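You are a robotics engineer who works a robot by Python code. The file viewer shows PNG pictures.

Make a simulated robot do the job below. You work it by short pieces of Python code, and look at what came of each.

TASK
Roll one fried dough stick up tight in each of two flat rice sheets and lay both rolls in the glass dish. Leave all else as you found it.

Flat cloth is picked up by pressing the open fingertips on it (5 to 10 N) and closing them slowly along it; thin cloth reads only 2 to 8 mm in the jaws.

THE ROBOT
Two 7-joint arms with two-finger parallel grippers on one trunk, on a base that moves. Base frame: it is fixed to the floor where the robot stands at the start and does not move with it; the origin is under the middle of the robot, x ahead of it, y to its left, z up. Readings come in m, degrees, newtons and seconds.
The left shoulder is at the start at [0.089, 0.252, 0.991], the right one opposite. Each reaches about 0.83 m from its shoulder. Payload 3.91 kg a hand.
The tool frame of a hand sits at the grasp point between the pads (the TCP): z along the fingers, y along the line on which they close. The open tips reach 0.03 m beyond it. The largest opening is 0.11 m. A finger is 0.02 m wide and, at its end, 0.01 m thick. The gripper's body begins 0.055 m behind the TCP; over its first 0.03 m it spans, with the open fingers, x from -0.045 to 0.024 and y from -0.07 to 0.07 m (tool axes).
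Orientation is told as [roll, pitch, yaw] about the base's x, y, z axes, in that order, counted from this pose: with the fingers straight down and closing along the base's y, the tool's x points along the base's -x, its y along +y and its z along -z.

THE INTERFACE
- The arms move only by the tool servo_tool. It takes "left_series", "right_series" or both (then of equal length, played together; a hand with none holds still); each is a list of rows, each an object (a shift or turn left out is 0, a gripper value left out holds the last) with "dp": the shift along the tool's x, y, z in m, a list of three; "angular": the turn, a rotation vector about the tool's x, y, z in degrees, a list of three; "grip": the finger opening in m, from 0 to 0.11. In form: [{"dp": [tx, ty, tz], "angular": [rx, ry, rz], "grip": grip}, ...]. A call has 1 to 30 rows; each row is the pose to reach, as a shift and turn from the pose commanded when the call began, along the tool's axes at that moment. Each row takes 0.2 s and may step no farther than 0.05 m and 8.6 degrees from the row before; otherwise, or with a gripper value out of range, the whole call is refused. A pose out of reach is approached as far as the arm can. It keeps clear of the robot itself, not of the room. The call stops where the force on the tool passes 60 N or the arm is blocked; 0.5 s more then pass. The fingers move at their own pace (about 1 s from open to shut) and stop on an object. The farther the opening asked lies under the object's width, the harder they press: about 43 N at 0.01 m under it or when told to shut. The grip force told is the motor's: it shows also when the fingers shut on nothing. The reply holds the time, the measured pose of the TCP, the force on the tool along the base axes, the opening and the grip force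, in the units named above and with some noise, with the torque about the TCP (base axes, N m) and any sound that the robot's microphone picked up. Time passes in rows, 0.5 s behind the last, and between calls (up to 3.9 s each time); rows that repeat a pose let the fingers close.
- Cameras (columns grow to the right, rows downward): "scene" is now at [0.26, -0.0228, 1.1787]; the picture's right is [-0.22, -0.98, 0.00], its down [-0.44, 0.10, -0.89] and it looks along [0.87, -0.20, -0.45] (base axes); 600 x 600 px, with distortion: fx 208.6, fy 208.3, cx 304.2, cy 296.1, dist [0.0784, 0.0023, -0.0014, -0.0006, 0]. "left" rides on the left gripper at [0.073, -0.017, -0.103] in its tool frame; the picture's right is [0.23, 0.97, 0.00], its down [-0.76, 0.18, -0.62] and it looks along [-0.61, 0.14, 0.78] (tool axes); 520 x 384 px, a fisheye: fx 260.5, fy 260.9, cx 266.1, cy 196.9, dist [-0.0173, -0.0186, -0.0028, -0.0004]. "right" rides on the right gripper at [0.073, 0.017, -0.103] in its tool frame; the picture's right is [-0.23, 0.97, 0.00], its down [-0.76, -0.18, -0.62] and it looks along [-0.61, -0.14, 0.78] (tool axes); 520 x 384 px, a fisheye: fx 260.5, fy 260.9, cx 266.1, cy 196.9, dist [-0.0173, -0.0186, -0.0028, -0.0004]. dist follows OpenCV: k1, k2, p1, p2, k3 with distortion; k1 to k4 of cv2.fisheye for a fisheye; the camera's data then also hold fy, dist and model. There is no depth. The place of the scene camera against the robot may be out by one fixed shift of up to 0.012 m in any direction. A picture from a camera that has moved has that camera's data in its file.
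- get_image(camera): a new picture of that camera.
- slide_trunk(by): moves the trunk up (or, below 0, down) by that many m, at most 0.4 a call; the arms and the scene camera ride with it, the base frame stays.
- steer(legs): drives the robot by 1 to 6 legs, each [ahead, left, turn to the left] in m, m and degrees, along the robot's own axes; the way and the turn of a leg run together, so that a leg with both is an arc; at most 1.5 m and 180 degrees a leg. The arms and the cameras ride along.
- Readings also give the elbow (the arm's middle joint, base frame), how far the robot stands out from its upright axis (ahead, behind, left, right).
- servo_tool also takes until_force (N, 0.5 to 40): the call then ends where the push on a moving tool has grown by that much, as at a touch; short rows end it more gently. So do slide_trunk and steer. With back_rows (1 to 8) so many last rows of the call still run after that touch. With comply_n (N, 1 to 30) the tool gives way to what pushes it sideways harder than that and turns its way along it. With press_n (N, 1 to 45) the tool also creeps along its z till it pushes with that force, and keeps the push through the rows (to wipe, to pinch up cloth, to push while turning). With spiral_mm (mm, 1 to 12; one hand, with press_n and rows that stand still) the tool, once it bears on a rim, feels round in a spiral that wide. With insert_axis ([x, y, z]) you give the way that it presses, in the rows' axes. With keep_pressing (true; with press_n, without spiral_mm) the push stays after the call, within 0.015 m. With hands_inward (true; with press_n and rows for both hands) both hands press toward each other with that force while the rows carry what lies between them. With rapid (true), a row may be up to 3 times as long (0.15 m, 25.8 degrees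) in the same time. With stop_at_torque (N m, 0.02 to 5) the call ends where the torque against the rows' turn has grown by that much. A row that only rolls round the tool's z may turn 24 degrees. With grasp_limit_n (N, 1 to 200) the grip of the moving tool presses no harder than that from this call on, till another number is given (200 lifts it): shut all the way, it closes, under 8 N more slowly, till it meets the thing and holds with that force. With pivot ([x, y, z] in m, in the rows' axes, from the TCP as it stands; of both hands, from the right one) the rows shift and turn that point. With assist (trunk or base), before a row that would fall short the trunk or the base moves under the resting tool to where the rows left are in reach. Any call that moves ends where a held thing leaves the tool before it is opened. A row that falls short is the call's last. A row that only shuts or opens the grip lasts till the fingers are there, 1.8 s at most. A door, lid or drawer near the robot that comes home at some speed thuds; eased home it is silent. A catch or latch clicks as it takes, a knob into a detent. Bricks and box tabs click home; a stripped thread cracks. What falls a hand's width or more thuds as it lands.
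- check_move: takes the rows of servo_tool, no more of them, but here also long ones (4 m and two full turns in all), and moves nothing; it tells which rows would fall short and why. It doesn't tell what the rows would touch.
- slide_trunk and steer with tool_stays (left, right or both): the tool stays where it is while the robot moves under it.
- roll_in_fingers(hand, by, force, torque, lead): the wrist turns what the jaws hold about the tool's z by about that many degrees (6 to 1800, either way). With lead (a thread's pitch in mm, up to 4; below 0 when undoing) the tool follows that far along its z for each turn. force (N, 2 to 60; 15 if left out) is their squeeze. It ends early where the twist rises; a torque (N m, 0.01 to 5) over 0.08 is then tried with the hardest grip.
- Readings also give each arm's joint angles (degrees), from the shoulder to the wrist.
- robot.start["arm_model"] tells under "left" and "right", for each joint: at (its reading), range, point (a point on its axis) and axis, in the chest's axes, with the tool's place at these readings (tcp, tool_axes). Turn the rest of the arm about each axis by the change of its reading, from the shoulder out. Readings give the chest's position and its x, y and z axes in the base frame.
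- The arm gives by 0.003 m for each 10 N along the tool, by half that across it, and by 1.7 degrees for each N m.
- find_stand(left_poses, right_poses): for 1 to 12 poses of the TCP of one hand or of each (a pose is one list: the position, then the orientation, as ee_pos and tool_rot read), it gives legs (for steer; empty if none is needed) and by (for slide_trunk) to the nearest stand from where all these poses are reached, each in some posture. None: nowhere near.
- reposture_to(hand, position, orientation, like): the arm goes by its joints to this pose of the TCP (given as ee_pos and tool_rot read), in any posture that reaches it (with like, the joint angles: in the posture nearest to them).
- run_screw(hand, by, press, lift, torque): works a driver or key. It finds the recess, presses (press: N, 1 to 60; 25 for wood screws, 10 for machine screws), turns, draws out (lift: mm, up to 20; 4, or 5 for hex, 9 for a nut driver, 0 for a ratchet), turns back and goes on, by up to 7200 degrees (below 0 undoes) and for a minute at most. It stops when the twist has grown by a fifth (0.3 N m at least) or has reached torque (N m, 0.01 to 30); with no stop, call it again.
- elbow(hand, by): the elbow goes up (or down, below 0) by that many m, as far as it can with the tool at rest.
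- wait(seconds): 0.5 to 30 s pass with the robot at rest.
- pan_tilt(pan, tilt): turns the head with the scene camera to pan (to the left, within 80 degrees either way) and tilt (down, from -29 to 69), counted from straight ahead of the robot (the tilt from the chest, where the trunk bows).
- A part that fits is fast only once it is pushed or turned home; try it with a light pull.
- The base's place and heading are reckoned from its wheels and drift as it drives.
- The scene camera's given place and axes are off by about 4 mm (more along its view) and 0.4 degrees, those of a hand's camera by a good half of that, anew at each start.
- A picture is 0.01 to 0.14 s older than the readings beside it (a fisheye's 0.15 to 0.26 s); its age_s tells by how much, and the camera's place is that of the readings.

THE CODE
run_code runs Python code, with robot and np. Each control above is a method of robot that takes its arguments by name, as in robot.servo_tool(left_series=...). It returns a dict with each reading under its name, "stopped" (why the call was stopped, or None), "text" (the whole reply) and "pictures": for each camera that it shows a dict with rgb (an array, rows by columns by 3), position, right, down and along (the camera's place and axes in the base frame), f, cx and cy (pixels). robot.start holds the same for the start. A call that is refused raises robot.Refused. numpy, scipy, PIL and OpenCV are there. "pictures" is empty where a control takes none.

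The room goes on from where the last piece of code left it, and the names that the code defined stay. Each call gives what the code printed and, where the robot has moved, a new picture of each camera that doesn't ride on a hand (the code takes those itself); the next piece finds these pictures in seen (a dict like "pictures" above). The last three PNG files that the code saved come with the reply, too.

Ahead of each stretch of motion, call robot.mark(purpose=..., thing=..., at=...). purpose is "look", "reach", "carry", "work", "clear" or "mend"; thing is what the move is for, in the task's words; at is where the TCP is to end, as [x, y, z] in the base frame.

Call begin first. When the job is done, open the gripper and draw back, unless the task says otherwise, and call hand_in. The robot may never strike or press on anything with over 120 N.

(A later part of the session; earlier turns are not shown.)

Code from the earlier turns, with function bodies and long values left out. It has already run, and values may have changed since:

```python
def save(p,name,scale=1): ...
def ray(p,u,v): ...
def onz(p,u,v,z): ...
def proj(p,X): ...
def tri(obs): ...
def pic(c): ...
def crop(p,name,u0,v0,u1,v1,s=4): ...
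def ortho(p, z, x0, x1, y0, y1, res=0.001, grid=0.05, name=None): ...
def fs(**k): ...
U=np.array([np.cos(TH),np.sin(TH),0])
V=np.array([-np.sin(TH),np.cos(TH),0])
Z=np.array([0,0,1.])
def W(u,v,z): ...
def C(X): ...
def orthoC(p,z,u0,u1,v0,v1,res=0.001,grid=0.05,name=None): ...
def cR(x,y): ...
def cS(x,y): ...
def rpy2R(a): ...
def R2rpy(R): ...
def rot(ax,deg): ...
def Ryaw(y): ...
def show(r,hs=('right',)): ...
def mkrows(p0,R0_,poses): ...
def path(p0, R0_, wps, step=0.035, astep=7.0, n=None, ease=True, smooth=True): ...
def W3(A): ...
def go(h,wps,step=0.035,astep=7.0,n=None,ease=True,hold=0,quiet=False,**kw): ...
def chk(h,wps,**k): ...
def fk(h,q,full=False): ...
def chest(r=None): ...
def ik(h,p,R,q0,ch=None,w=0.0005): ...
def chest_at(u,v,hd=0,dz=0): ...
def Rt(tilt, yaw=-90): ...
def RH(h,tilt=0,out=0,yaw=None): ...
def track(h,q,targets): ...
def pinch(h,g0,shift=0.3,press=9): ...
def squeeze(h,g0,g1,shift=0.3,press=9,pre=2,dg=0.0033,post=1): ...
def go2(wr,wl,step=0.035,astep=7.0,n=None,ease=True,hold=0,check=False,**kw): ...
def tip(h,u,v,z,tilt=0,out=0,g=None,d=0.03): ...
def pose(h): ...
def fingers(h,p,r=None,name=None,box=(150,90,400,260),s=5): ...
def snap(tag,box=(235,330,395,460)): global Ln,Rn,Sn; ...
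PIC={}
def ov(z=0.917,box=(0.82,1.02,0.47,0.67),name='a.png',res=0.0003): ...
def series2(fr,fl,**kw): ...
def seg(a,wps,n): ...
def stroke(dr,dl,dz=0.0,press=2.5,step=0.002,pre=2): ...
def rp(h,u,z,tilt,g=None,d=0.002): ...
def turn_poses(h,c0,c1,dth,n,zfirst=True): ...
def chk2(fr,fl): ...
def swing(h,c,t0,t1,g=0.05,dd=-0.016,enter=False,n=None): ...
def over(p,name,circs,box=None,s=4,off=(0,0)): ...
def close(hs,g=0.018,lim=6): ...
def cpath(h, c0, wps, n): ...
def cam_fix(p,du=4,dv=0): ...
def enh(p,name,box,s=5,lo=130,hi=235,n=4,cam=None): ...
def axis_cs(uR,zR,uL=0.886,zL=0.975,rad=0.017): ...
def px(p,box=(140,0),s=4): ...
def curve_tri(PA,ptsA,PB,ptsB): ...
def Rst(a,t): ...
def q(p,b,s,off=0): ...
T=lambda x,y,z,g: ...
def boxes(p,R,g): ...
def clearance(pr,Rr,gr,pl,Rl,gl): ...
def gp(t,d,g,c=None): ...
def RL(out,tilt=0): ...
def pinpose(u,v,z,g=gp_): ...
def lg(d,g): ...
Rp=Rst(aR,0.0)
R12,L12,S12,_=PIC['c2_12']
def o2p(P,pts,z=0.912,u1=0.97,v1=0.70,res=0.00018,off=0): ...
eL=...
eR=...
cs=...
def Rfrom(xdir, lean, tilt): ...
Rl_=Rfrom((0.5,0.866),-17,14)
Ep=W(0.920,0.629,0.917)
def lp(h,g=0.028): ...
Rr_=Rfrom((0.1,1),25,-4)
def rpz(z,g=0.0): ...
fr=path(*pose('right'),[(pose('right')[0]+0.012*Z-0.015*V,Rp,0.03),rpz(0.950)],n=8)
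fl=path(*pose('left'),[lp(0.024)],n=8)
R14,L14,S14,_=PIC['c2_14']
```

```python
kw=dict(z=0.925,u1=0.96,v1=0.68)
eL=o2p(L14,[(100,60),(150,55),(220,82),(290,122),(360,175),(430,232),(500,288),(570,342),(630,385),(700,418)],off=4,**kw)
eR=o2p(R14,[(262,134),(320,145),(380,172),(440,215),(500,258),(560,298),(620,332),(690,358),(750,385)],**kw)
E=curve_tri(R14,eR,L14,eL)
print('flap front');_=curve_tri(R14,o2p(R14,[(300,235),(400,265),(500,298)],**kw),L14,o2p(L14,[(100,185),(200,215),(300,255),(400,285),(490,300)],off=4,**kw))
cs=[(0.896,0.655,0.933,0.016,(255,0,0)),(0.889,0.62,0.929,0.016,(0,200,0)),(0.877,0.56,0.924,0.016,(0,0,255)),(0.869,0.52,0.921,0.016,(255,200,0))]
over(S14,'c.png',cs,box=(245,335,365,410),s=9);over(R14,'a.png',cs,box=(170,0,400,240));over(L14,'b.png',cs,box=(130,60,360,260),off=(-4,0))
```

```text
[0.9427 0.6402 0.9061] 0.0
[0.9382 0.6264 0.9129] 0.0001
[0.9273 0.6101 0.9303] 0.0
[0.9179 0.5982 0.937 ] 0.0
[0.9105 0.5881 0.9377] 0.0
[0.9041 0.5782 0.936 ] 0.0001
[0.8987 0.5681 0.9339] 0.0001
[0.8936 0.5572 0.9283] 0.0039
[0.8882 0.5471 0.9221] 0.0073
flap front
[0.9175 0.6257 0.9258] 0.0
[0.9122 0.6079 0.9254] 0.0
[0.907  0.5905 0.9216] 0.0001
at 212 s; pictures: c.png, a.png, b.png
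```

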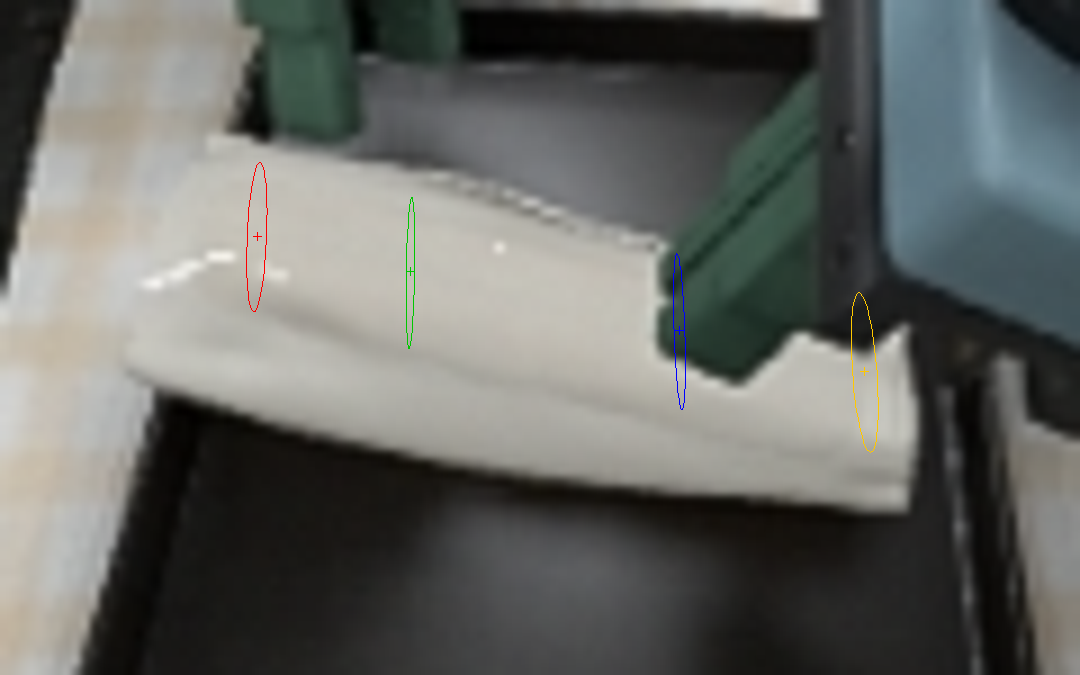

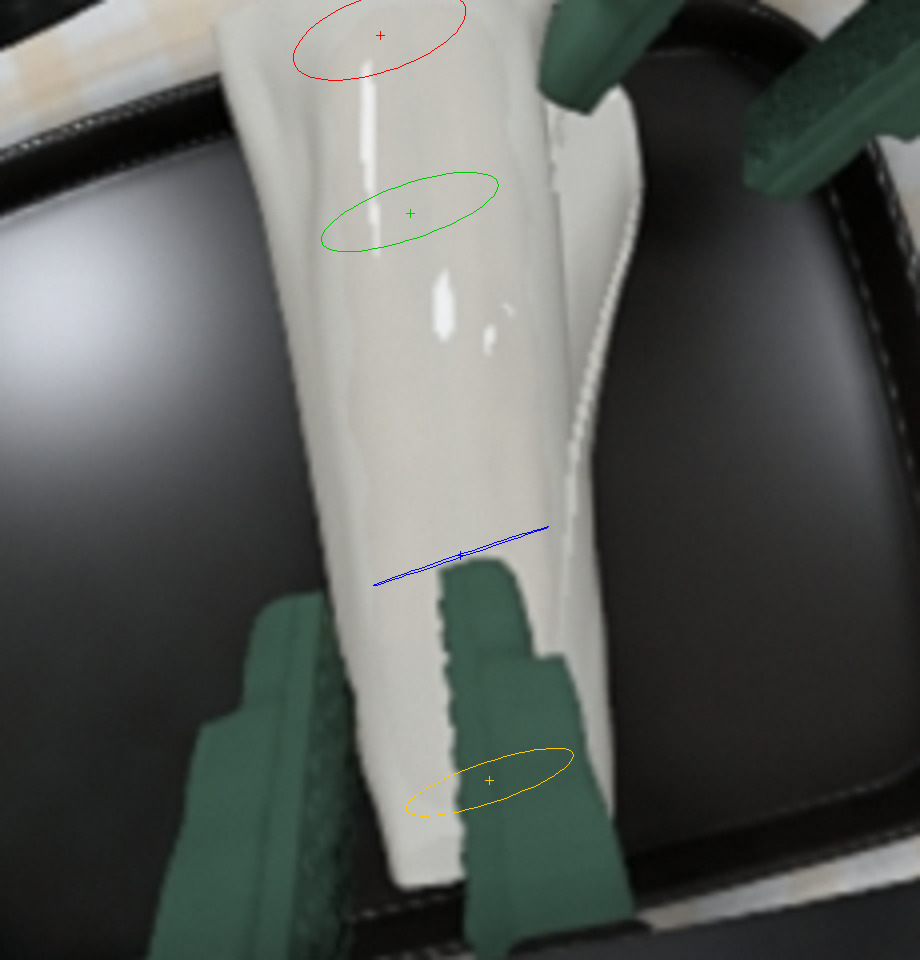

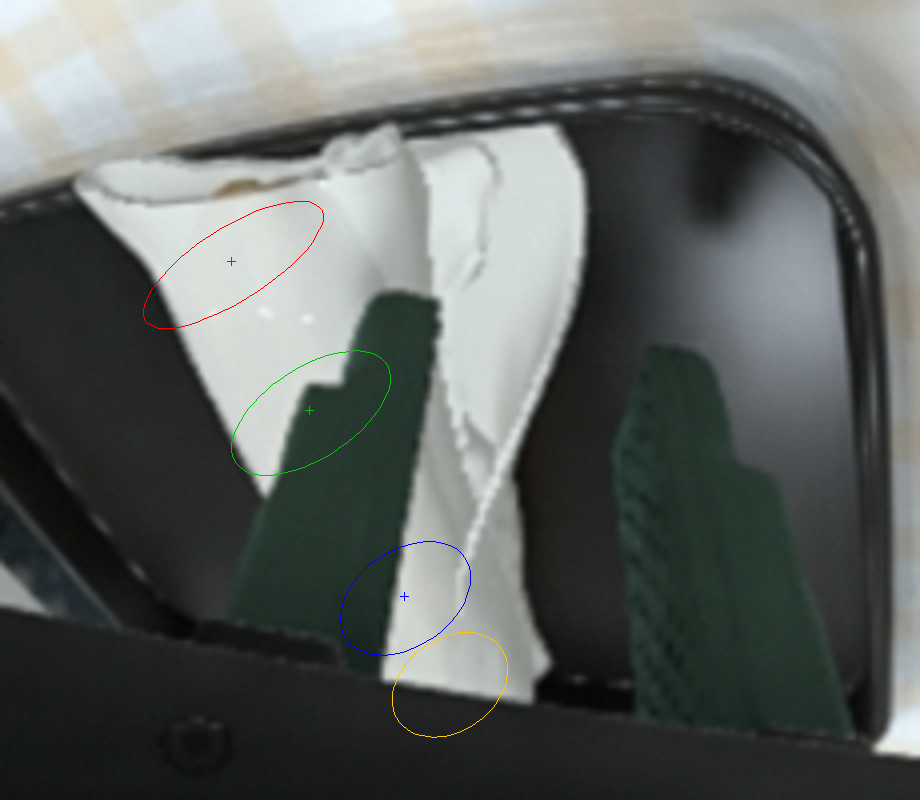

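```python
Rr_=Rfrom((0.19,1),25,-4)
def rpz(z,g=0.0): return (W(0.869,0.546,z)-Rr_@np.array([-0.008,0,0.03]),Rr_,g)
robot.mark(purpose='mend',thing='first roll (hold it down)',at=rpz(0.936)[0].tolist())
fr=path(*pose('right'),[rpz(0.944),rpz(0.928)],n=7,ease=False)
series2(fr,None,until_force=4)
Rl_=Rfrom((0.55,0.83),-12,8);Ep=W(0.9277,0.618,0.911)
def lp(h,g=0.028): return (Ep+Rl_@np.array([0,g/2,-0.03-h]),Rl_,g)
print(clearance(*pose('right'),0.0,*lp(0)))
fl=path(*pose('left'),[lp(0.026),lp(0.0)],n=7);chk2(None,fl)
robot.mark(purpose='mend',thing='outer edge of the first rice sheet (pinch it to peel the seam)',at=fl[-1][0].tolist())
series2(None,fl)
snap('c2_15',box=(215,305,375,435))
```

```text
t 214.5 stop=stopped in row 7 (right hand): the force on the tool changed by as much as was asked; the commanded pose now lies on the row's line, as far along as the tool got
 right uvz [0.8641 0.5395 0.9653] rot [4.2, 25.1, -88.6] F(uvz) [-0.5 -0.4  2.6] T [-0.01 -0.05 -0.04] gap 0.0004 gf 0.2 q [132.6, 35.3, -100.4, 115.1, -85.2, 58.2, 0.7]
 left uvz [0.9475 0.6301 0.9636] rot [-14.0, -17.3, -107.5] F(uvz) [ 0.1 -0.4  0.2] T [-0.04 -0.01  0.04] gap 0.0286 gf 0.1 q [124.2, 10.6, -93.2, 61.5, 116.6, -97.3, -69.1]
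  | right joints allow a turn about the tool's z of: [170.0, -170.0]
  | stopped in row 7 (right hand): the force on the tool changed by as much as was asked; the commanded pose now lies on the row's line, as far along as the tool got
(np.float64(0.0364), 2, 1)
every row is in reach
t 216.2 stop=None
 right uvz [0.8642 0.5396 0.9654] rot [4.2, 25.0, -88.6] F(uvz) [-0.4 -0.6  1.7] T [-0.09  0.02  0.01] gap 0.0004 gf 0.1 q [132.6, 35.3, -100.4, 115.1, -85.2, 58.2, 0.7]
 left uvz [0.9439 0.6136 0.9383] rot [-7.9, -11.9, -111.1] F(uvz) [-0.2  0.2  0.8] T [-0.01  0.02  0.  ] gap 0.0286 gf 0.1 q [123.4, 10.6, -94.5, 68.1, 109.3, -90.5, -66.5]
  | left joints allow a turn about the tool's z of: [100.0, -260.0]
at 216 s; pictures: scene, a.png, b.png, c.png
```

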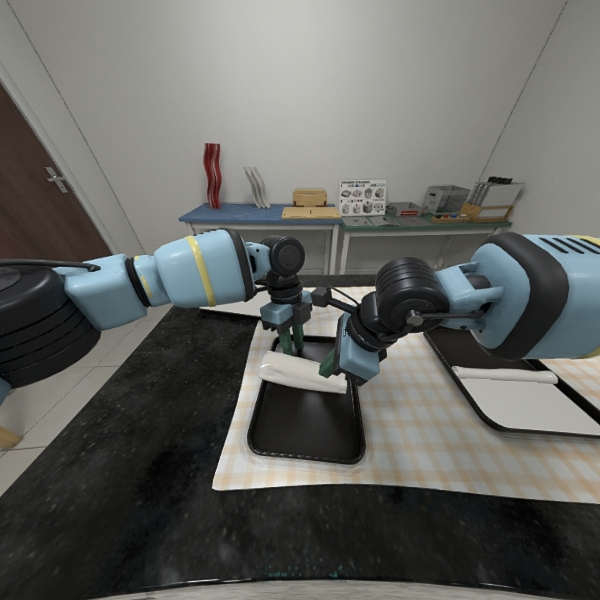

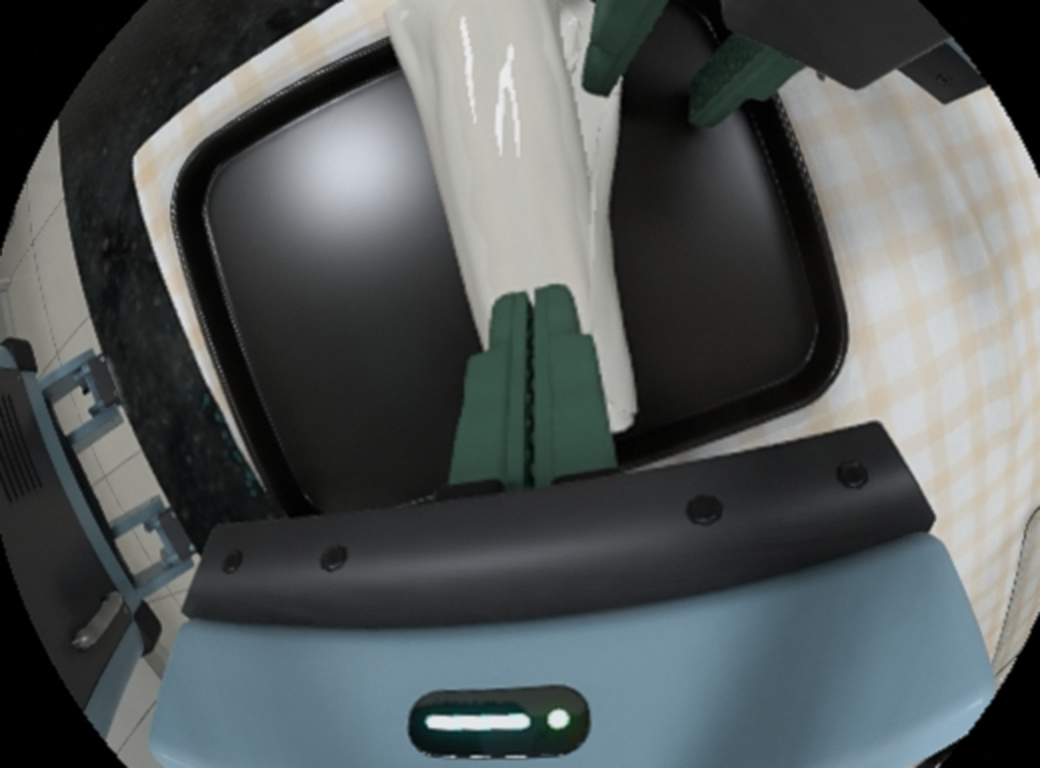

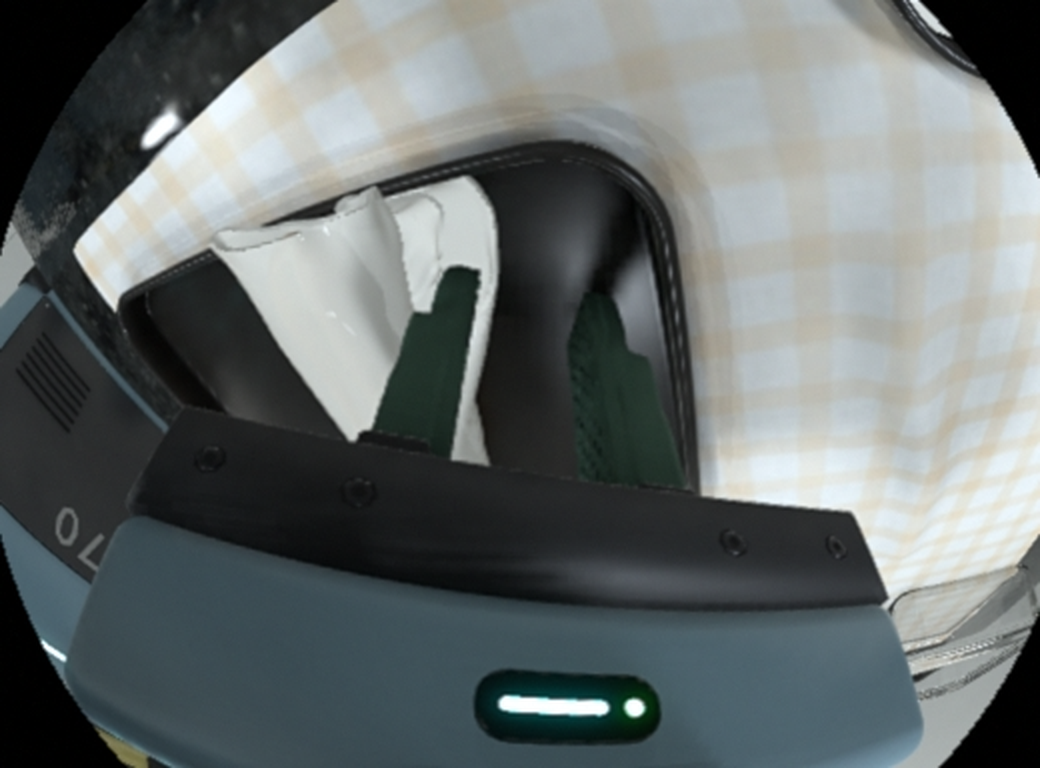

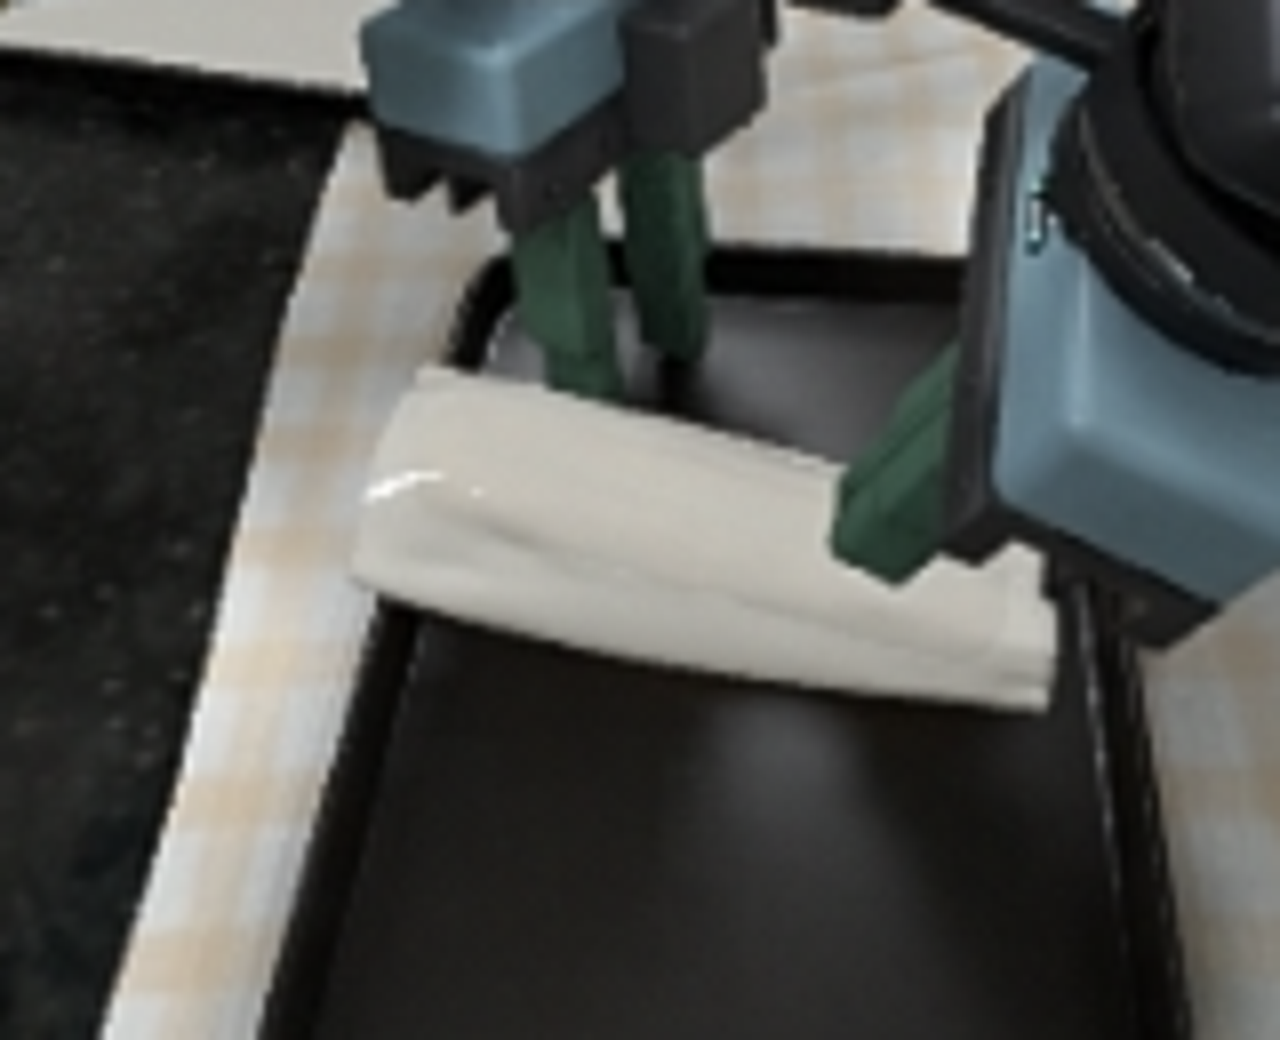

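```python
pr,Rr=pose('right')
Rl_=Rfrom((0.55,0.83),-3,-5);Ep=W(0.9295,0.618,0.9075)
P0=lp(0.0);print(clearance(pr,Rr,0.0,*P0))
fl=path(*pose('left'),[P0],n=3);fr=path(pr,Rr,[(pr-0.002*Z,Rr,0.0)],n=3)
robot.mark(purpose='mend',thing='outer edge of the first rice sheet (peel the seam)',at=(P0[0]+0.028*U-0.008*V).tolist())
series2(fr,fl)
p0,R0_=pose('left')
fl=[(p0,R0_,0.028)]*3+path(p0,R0_,[(p0+0.022*U-0.006*V,R0_,0.028)],n=7)
print(clearance(pr,Rr,0.0,*fl[-1]))
series2(None,fl,press_n=5)
snap('c2_16',box=(215,305,375,435))
```

```text
(np.float64(0.0108), 2, 1)
t 217.2 stop=None
 right uvz [0.8665 0.5413 0.9647] rot [4.2, 24.9, -88.6] F(uvz) [-0.1 -1.2  5.1] T [-0.02 -0.02 -0.03] gap 0.0004 gf 0.1 q [132.3, 35.1, -100.6, 114.8, -85.5, 58.0, 0.6]
 left uvz [0.9403 0.6124 0.9385] rot [4.9, -2.9, -111.5] F(uvz) [-1.  -0.8  0.4] T [ 0.    0.01 -0.02] gap 0.0286 gf 0.1 q [126.9, 15.4, -97.8, 84.3, 97.6, -79.4, -55.0]
  | left joints allow a turn about the tool's z of: [110.0, -230.0]
  | right joints allow a turn about the tool's z of: [170.0, -170.0]
(np.float64(0.0175), 2, 1)
t 219.6 stop=None
 right uvz [0.8663 0.5415 0.9644] rot [4.2, 24.9, -88.6] F(uvz) [0.5 0.4 3.2] T [ 0.02 -0.01 -0.02] gap 0.0005 gf 0.1 q [132.2, 35.1, -100.6, 114.8, -85.6, 57.9, 0.7]
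 left uvz [0.962  0.6054 0.9375] rot [4.7, -3.1, -111.5] F(uvz) [-3.   0.   6.4] T [ 0.1   0.11 -0.03] gap 0.0287 gf 0.1 q [125.7, 12.6, -97.1, 77.2, 97.9, -80.4, -59.2]
  | left joints allow a turn about the tool's z of: [110.0, -250.0]
at 220 s; pictures: scene, a.png, b.png, c.png
```

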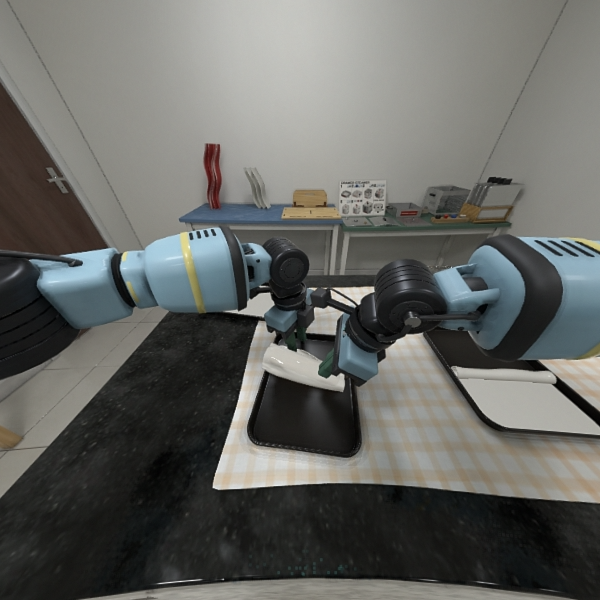

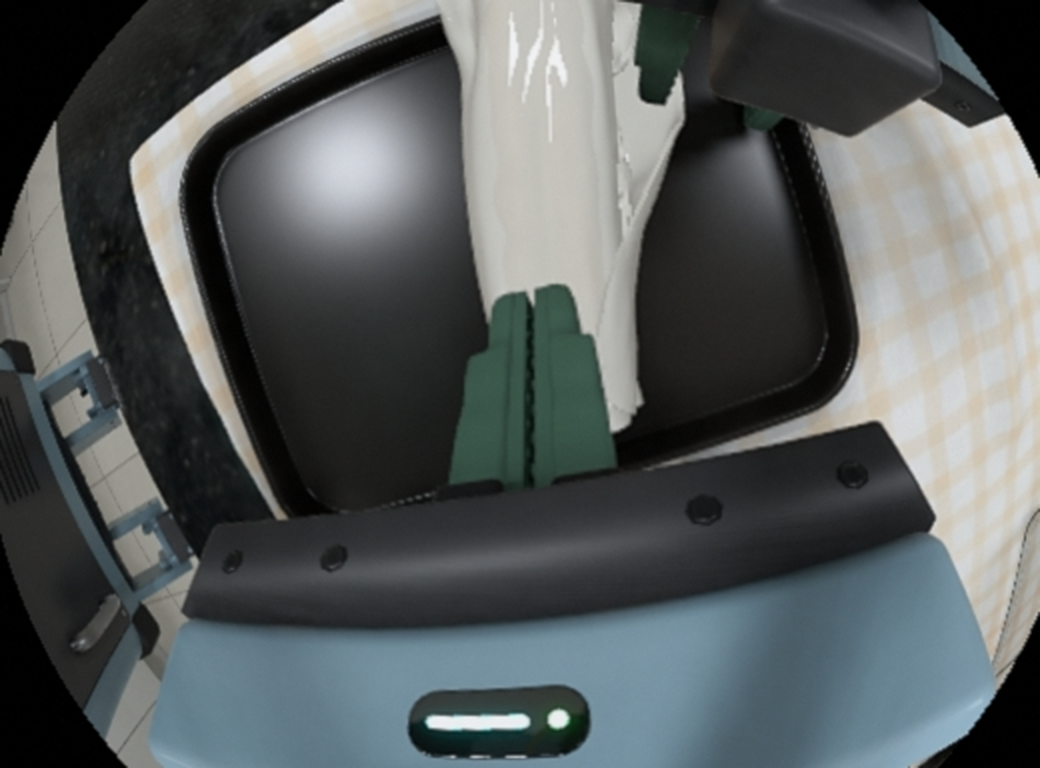

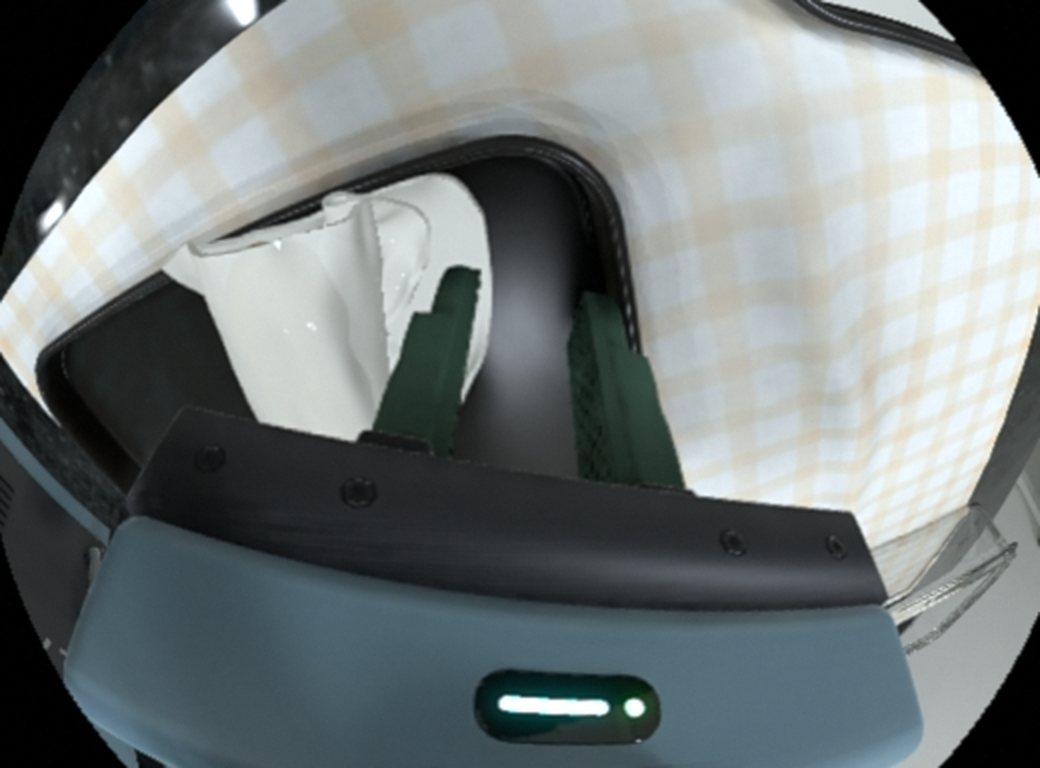

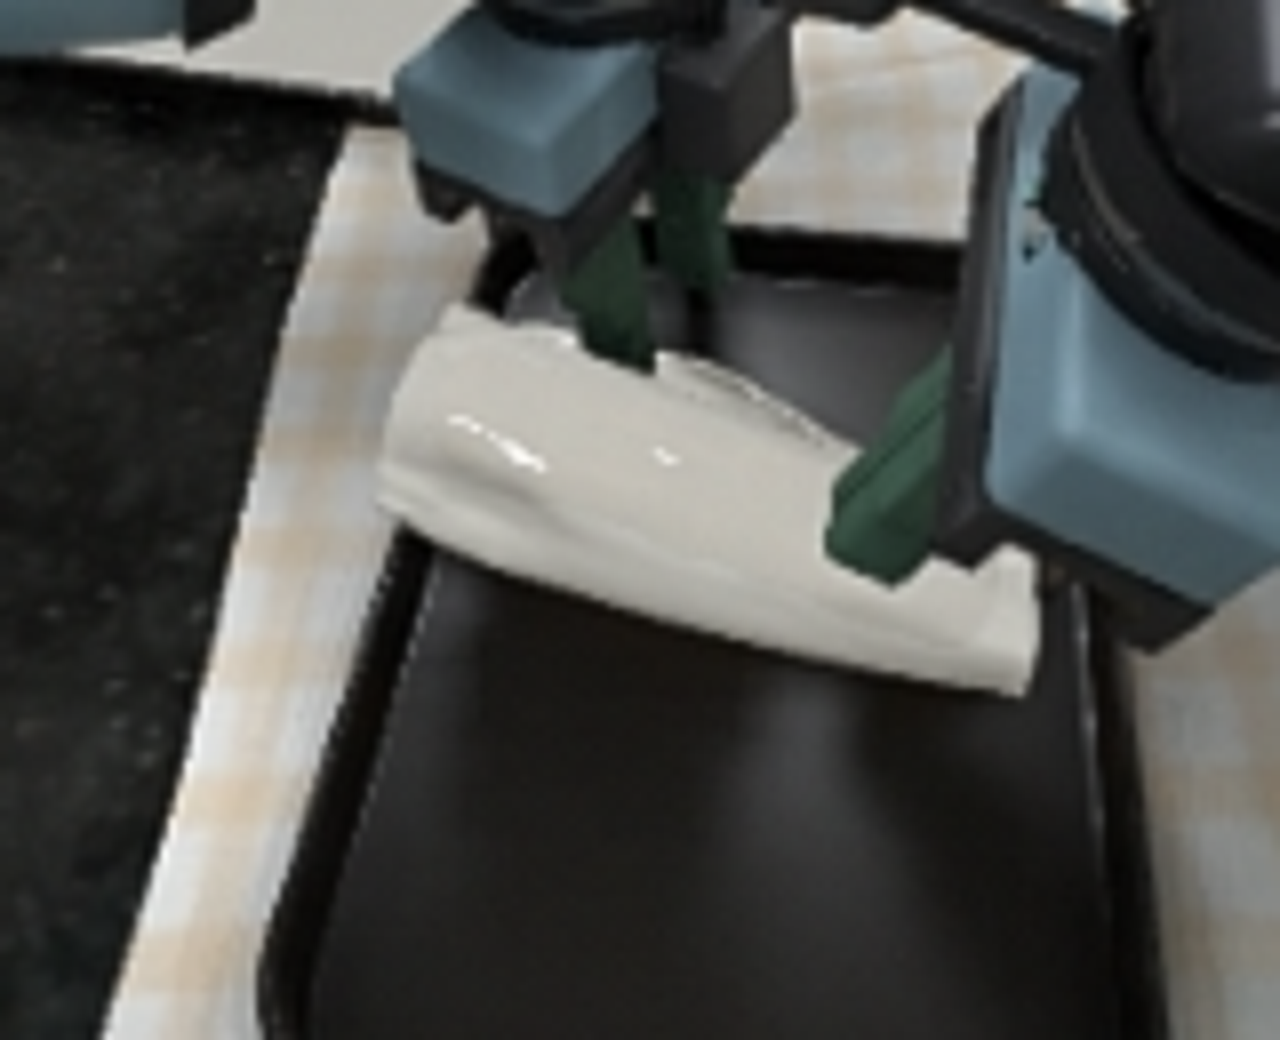

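```python
p0,R0_=pose('right')
fr=[(p0,R0_,0.0)]*2+path(p0,R0_,[(p0-0.022*U-0.004*V,R0_,0.0)],n=7)+[(p0-0.022*U-0.004*V,R0_,0.0)]*2
robot.mark(purpose='mend',thing='first roll (peel the seam)',at=fr[-1][0].tolist())
series2(fr,None,press_n=6)
snap('c2_17',box=(215,305,375,435))
```

```text
t 222.1 stop=None
 right uvz [0.8461 0.5394 0.9574] rot [4.4, 25.2, -88.3] F(uvz) [-0.8  0.9  7. ] T [ 0.06 -0.04 -0.01] gap 0.0004 gf 0.0 q [132.0, 36.2, -101.0, 119.5, -88.6, 57.3, 4.9]
 left uvz [0.962  0.6055 0.9374] rot [4.7, -3.1, -111.5] F(uvz) [-2.5  0.6  6. ] T [ 0.11  0.14 -0.02] gap 0.0282 gf 0.1 q [125.7, 12.5, -97.1, 77.1, 97.9, -80.4, -59.2]
  | right joints allow a turn about the tool's z of: [200.0, -170.0]
at 222 s; pictures: scene, a.png, b.png, c.png
```

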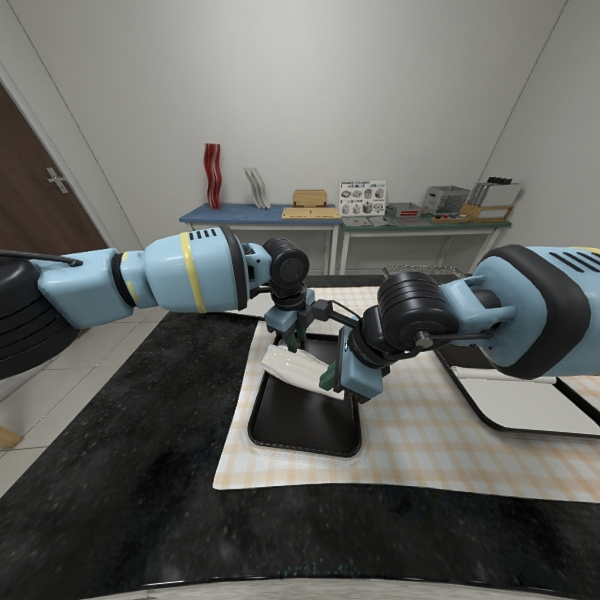

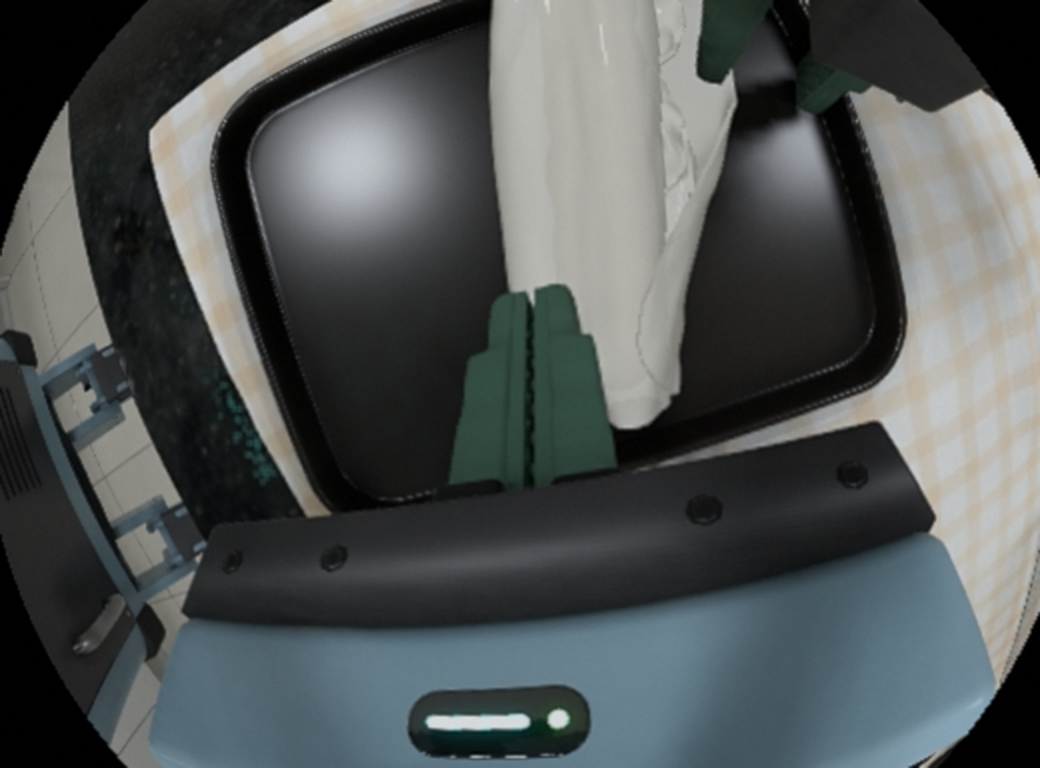

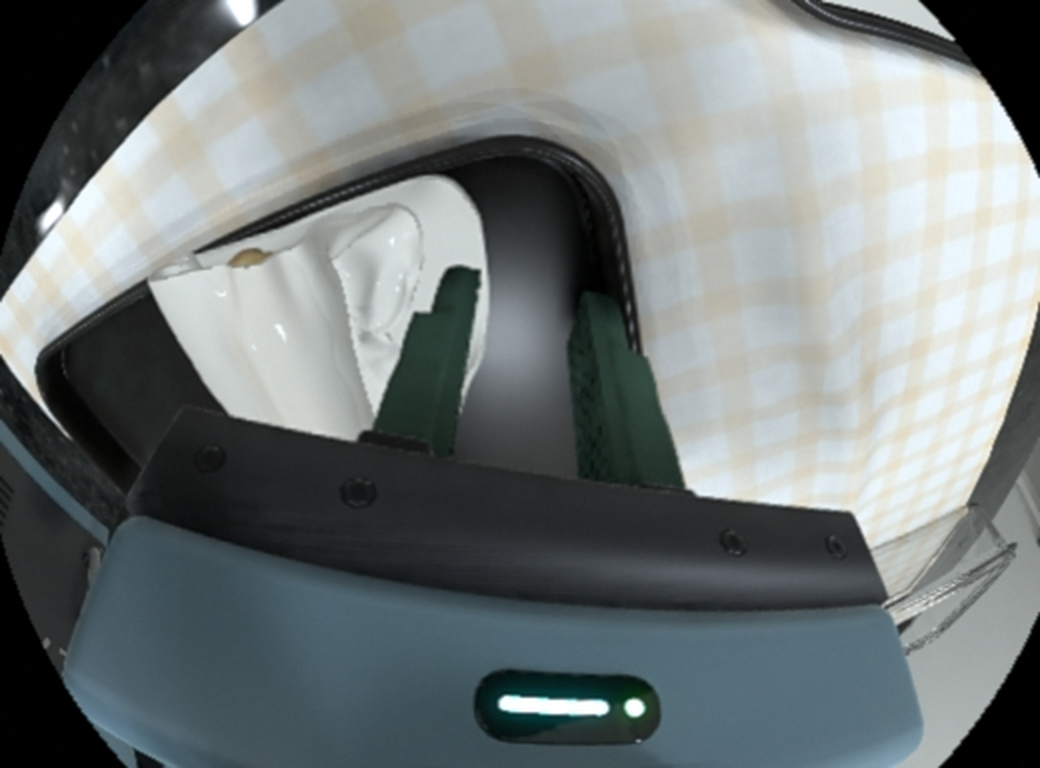

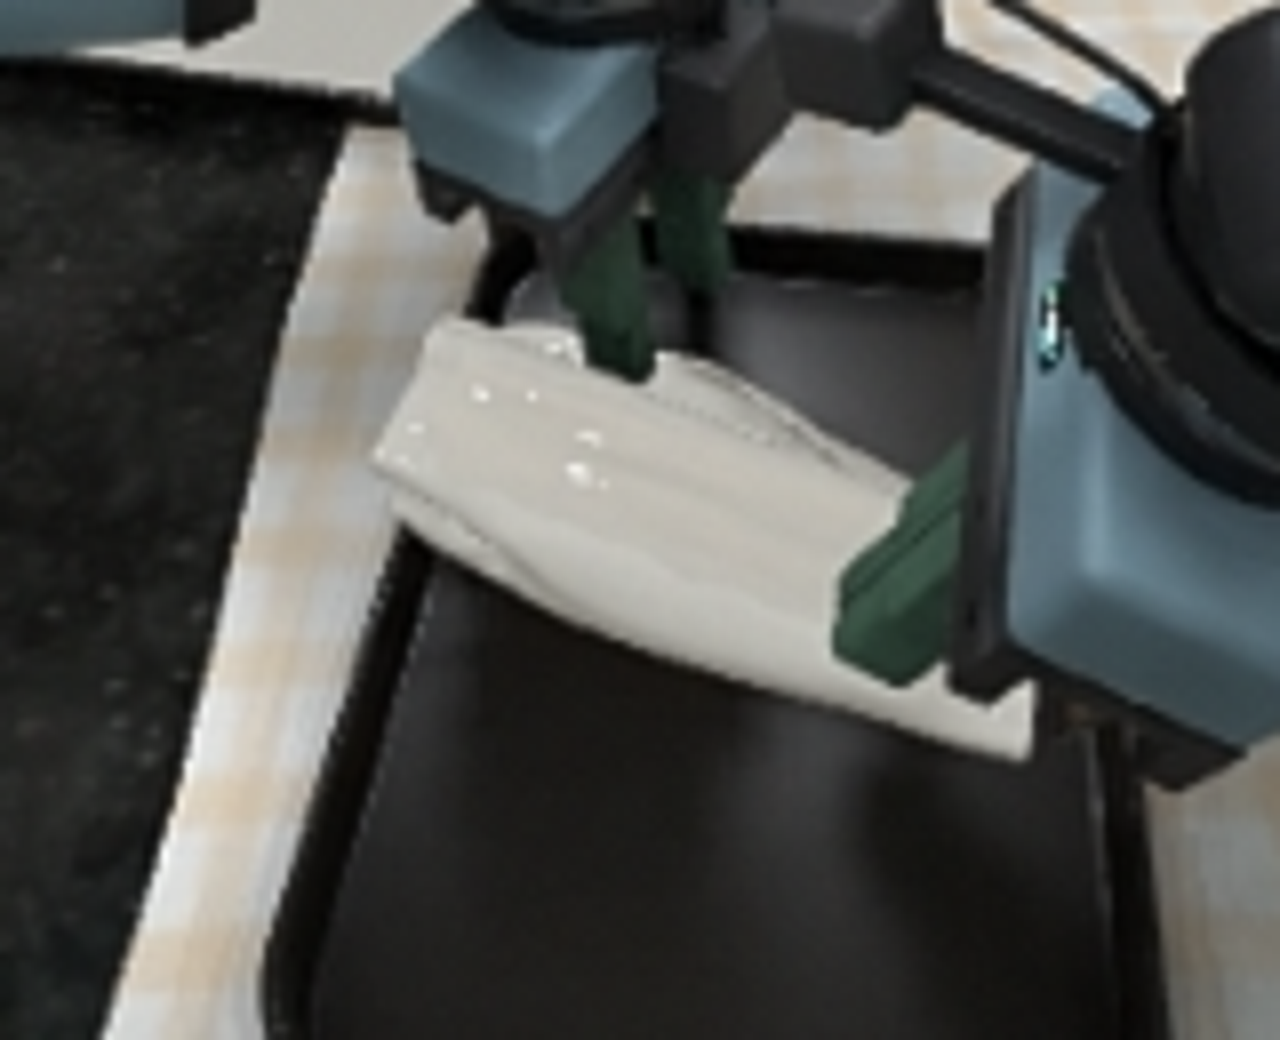

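```python
enh(Rn,'a.png',(235,0,385,225),5,140,235,cam='right')
enh(PIC['c2_16'][0],'b.png',(225,0,375,225),5,140,235)
orthoC(Rn,0.925,0.82,0.96,0.50,0.68,0.00018,0.01,'c.png')
```

```text
at 222 s; pictures: a.png, b.png, c.png
```

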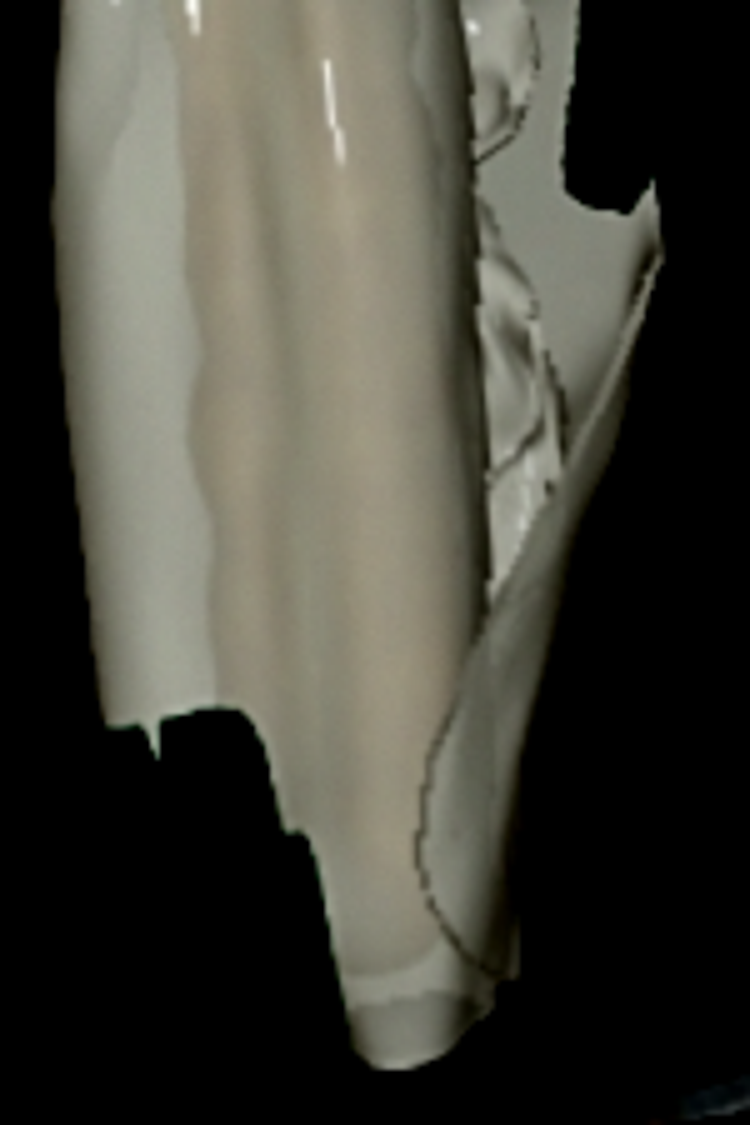

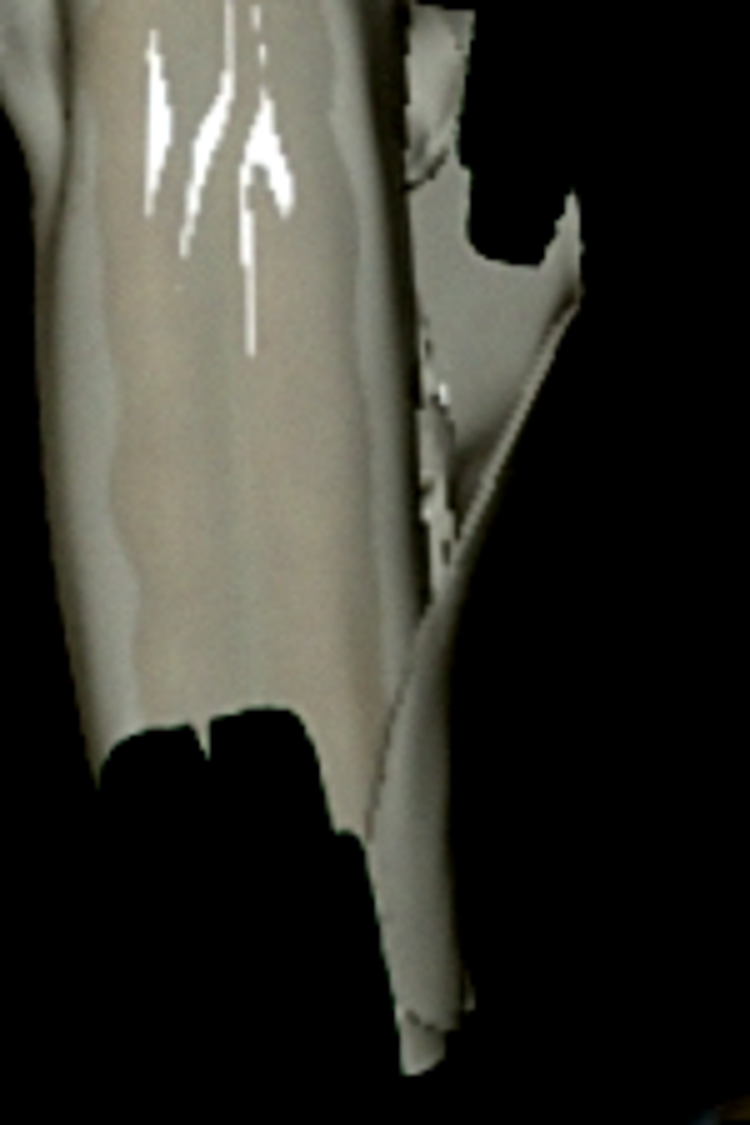

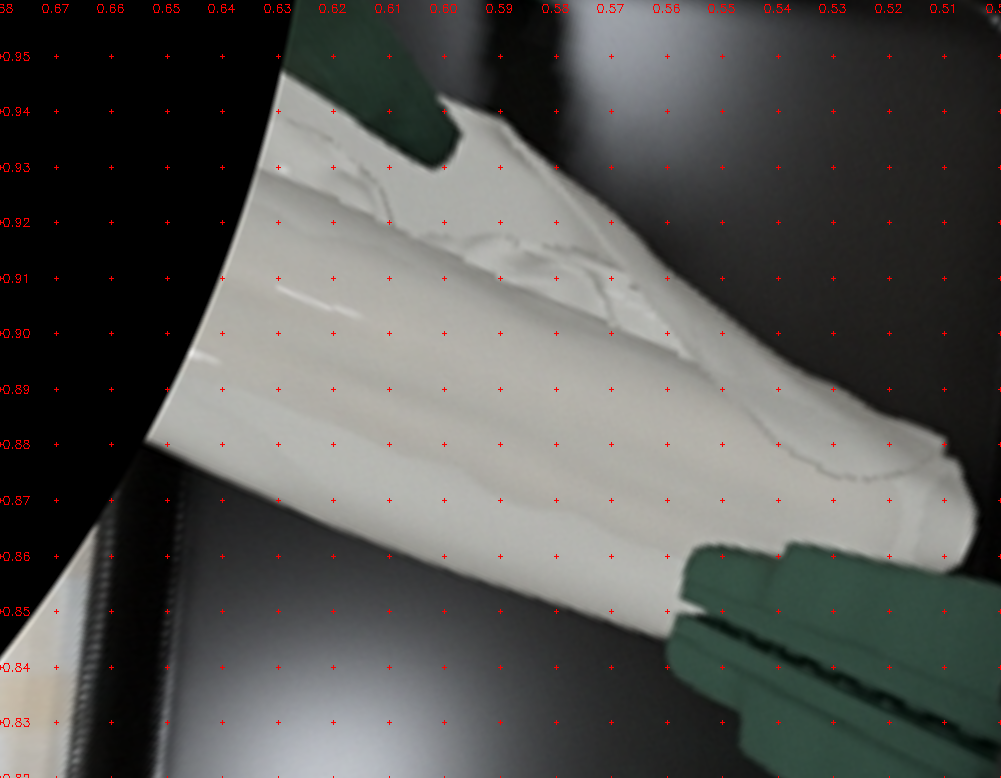

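```python
pl,Rl=pose('left');print(C(pl))
c=W(0.885,0.576,0.925)
for lean in (25,30,35,40):
  for tilt in (0,-8):
    Rg=Rfrom((0.37,0.93),lean,tilt)
    print(lean,tilt,clearance(c+Rg[:,2]*(0.010-0.03),Rg,0.044,pl,Rl,0.028),clearance(c+Rg[:,2]*(0.010-0.03)+0.02*Z,Rg,0.044,pl,Rl,0.028))
cs=[(0.902,0.62,0.929,0.016,(0,200,0)),(0.885,0.576,0.925,0.016,(0,0,255)),(0.868,0.53,0.921,0.016,(255,200,0))]
over(Sn,'c.png',cs,box=(245,335,365,410),s=9);over(Rn,'a.png',cs,box=(170,0,400,240));over(Ln,'b.png',cs,box=(60,60,290,260),off=(-4,0))
```

```text
[0.9624 0.6053 0.9356]
25 0 (np.float64(0.0), 2, 1) (np.float64(0.0), 2, 1)
25 -8 (np.float64(0.0), 2, 1) (np.float64(0.0), 2, 1)
30 0 (np.float64(0.0), 2, 1) (np.float64(0.0), 2, 1)
30 -8 (np.float64(0.0005), 2, 1) (np.float64(0.0016), 2, 1)
35 0 (np.float64(0.0074), 2, 1) (np.float64(0.0085), 2, 1)
35 -8 (np.float64(0.0131), 2, 1) (np.float64(0.0142), 2, 1)
40 0 (np.float64(0.0198), 2, 1) (np.float64(0.0209), 2, 1)
40 -8 (np.float64(0.0258), 2, 1) (np.float64(0.0269), 2, 1)
at 222 s; pictures: c.png, a.png, b.png
```

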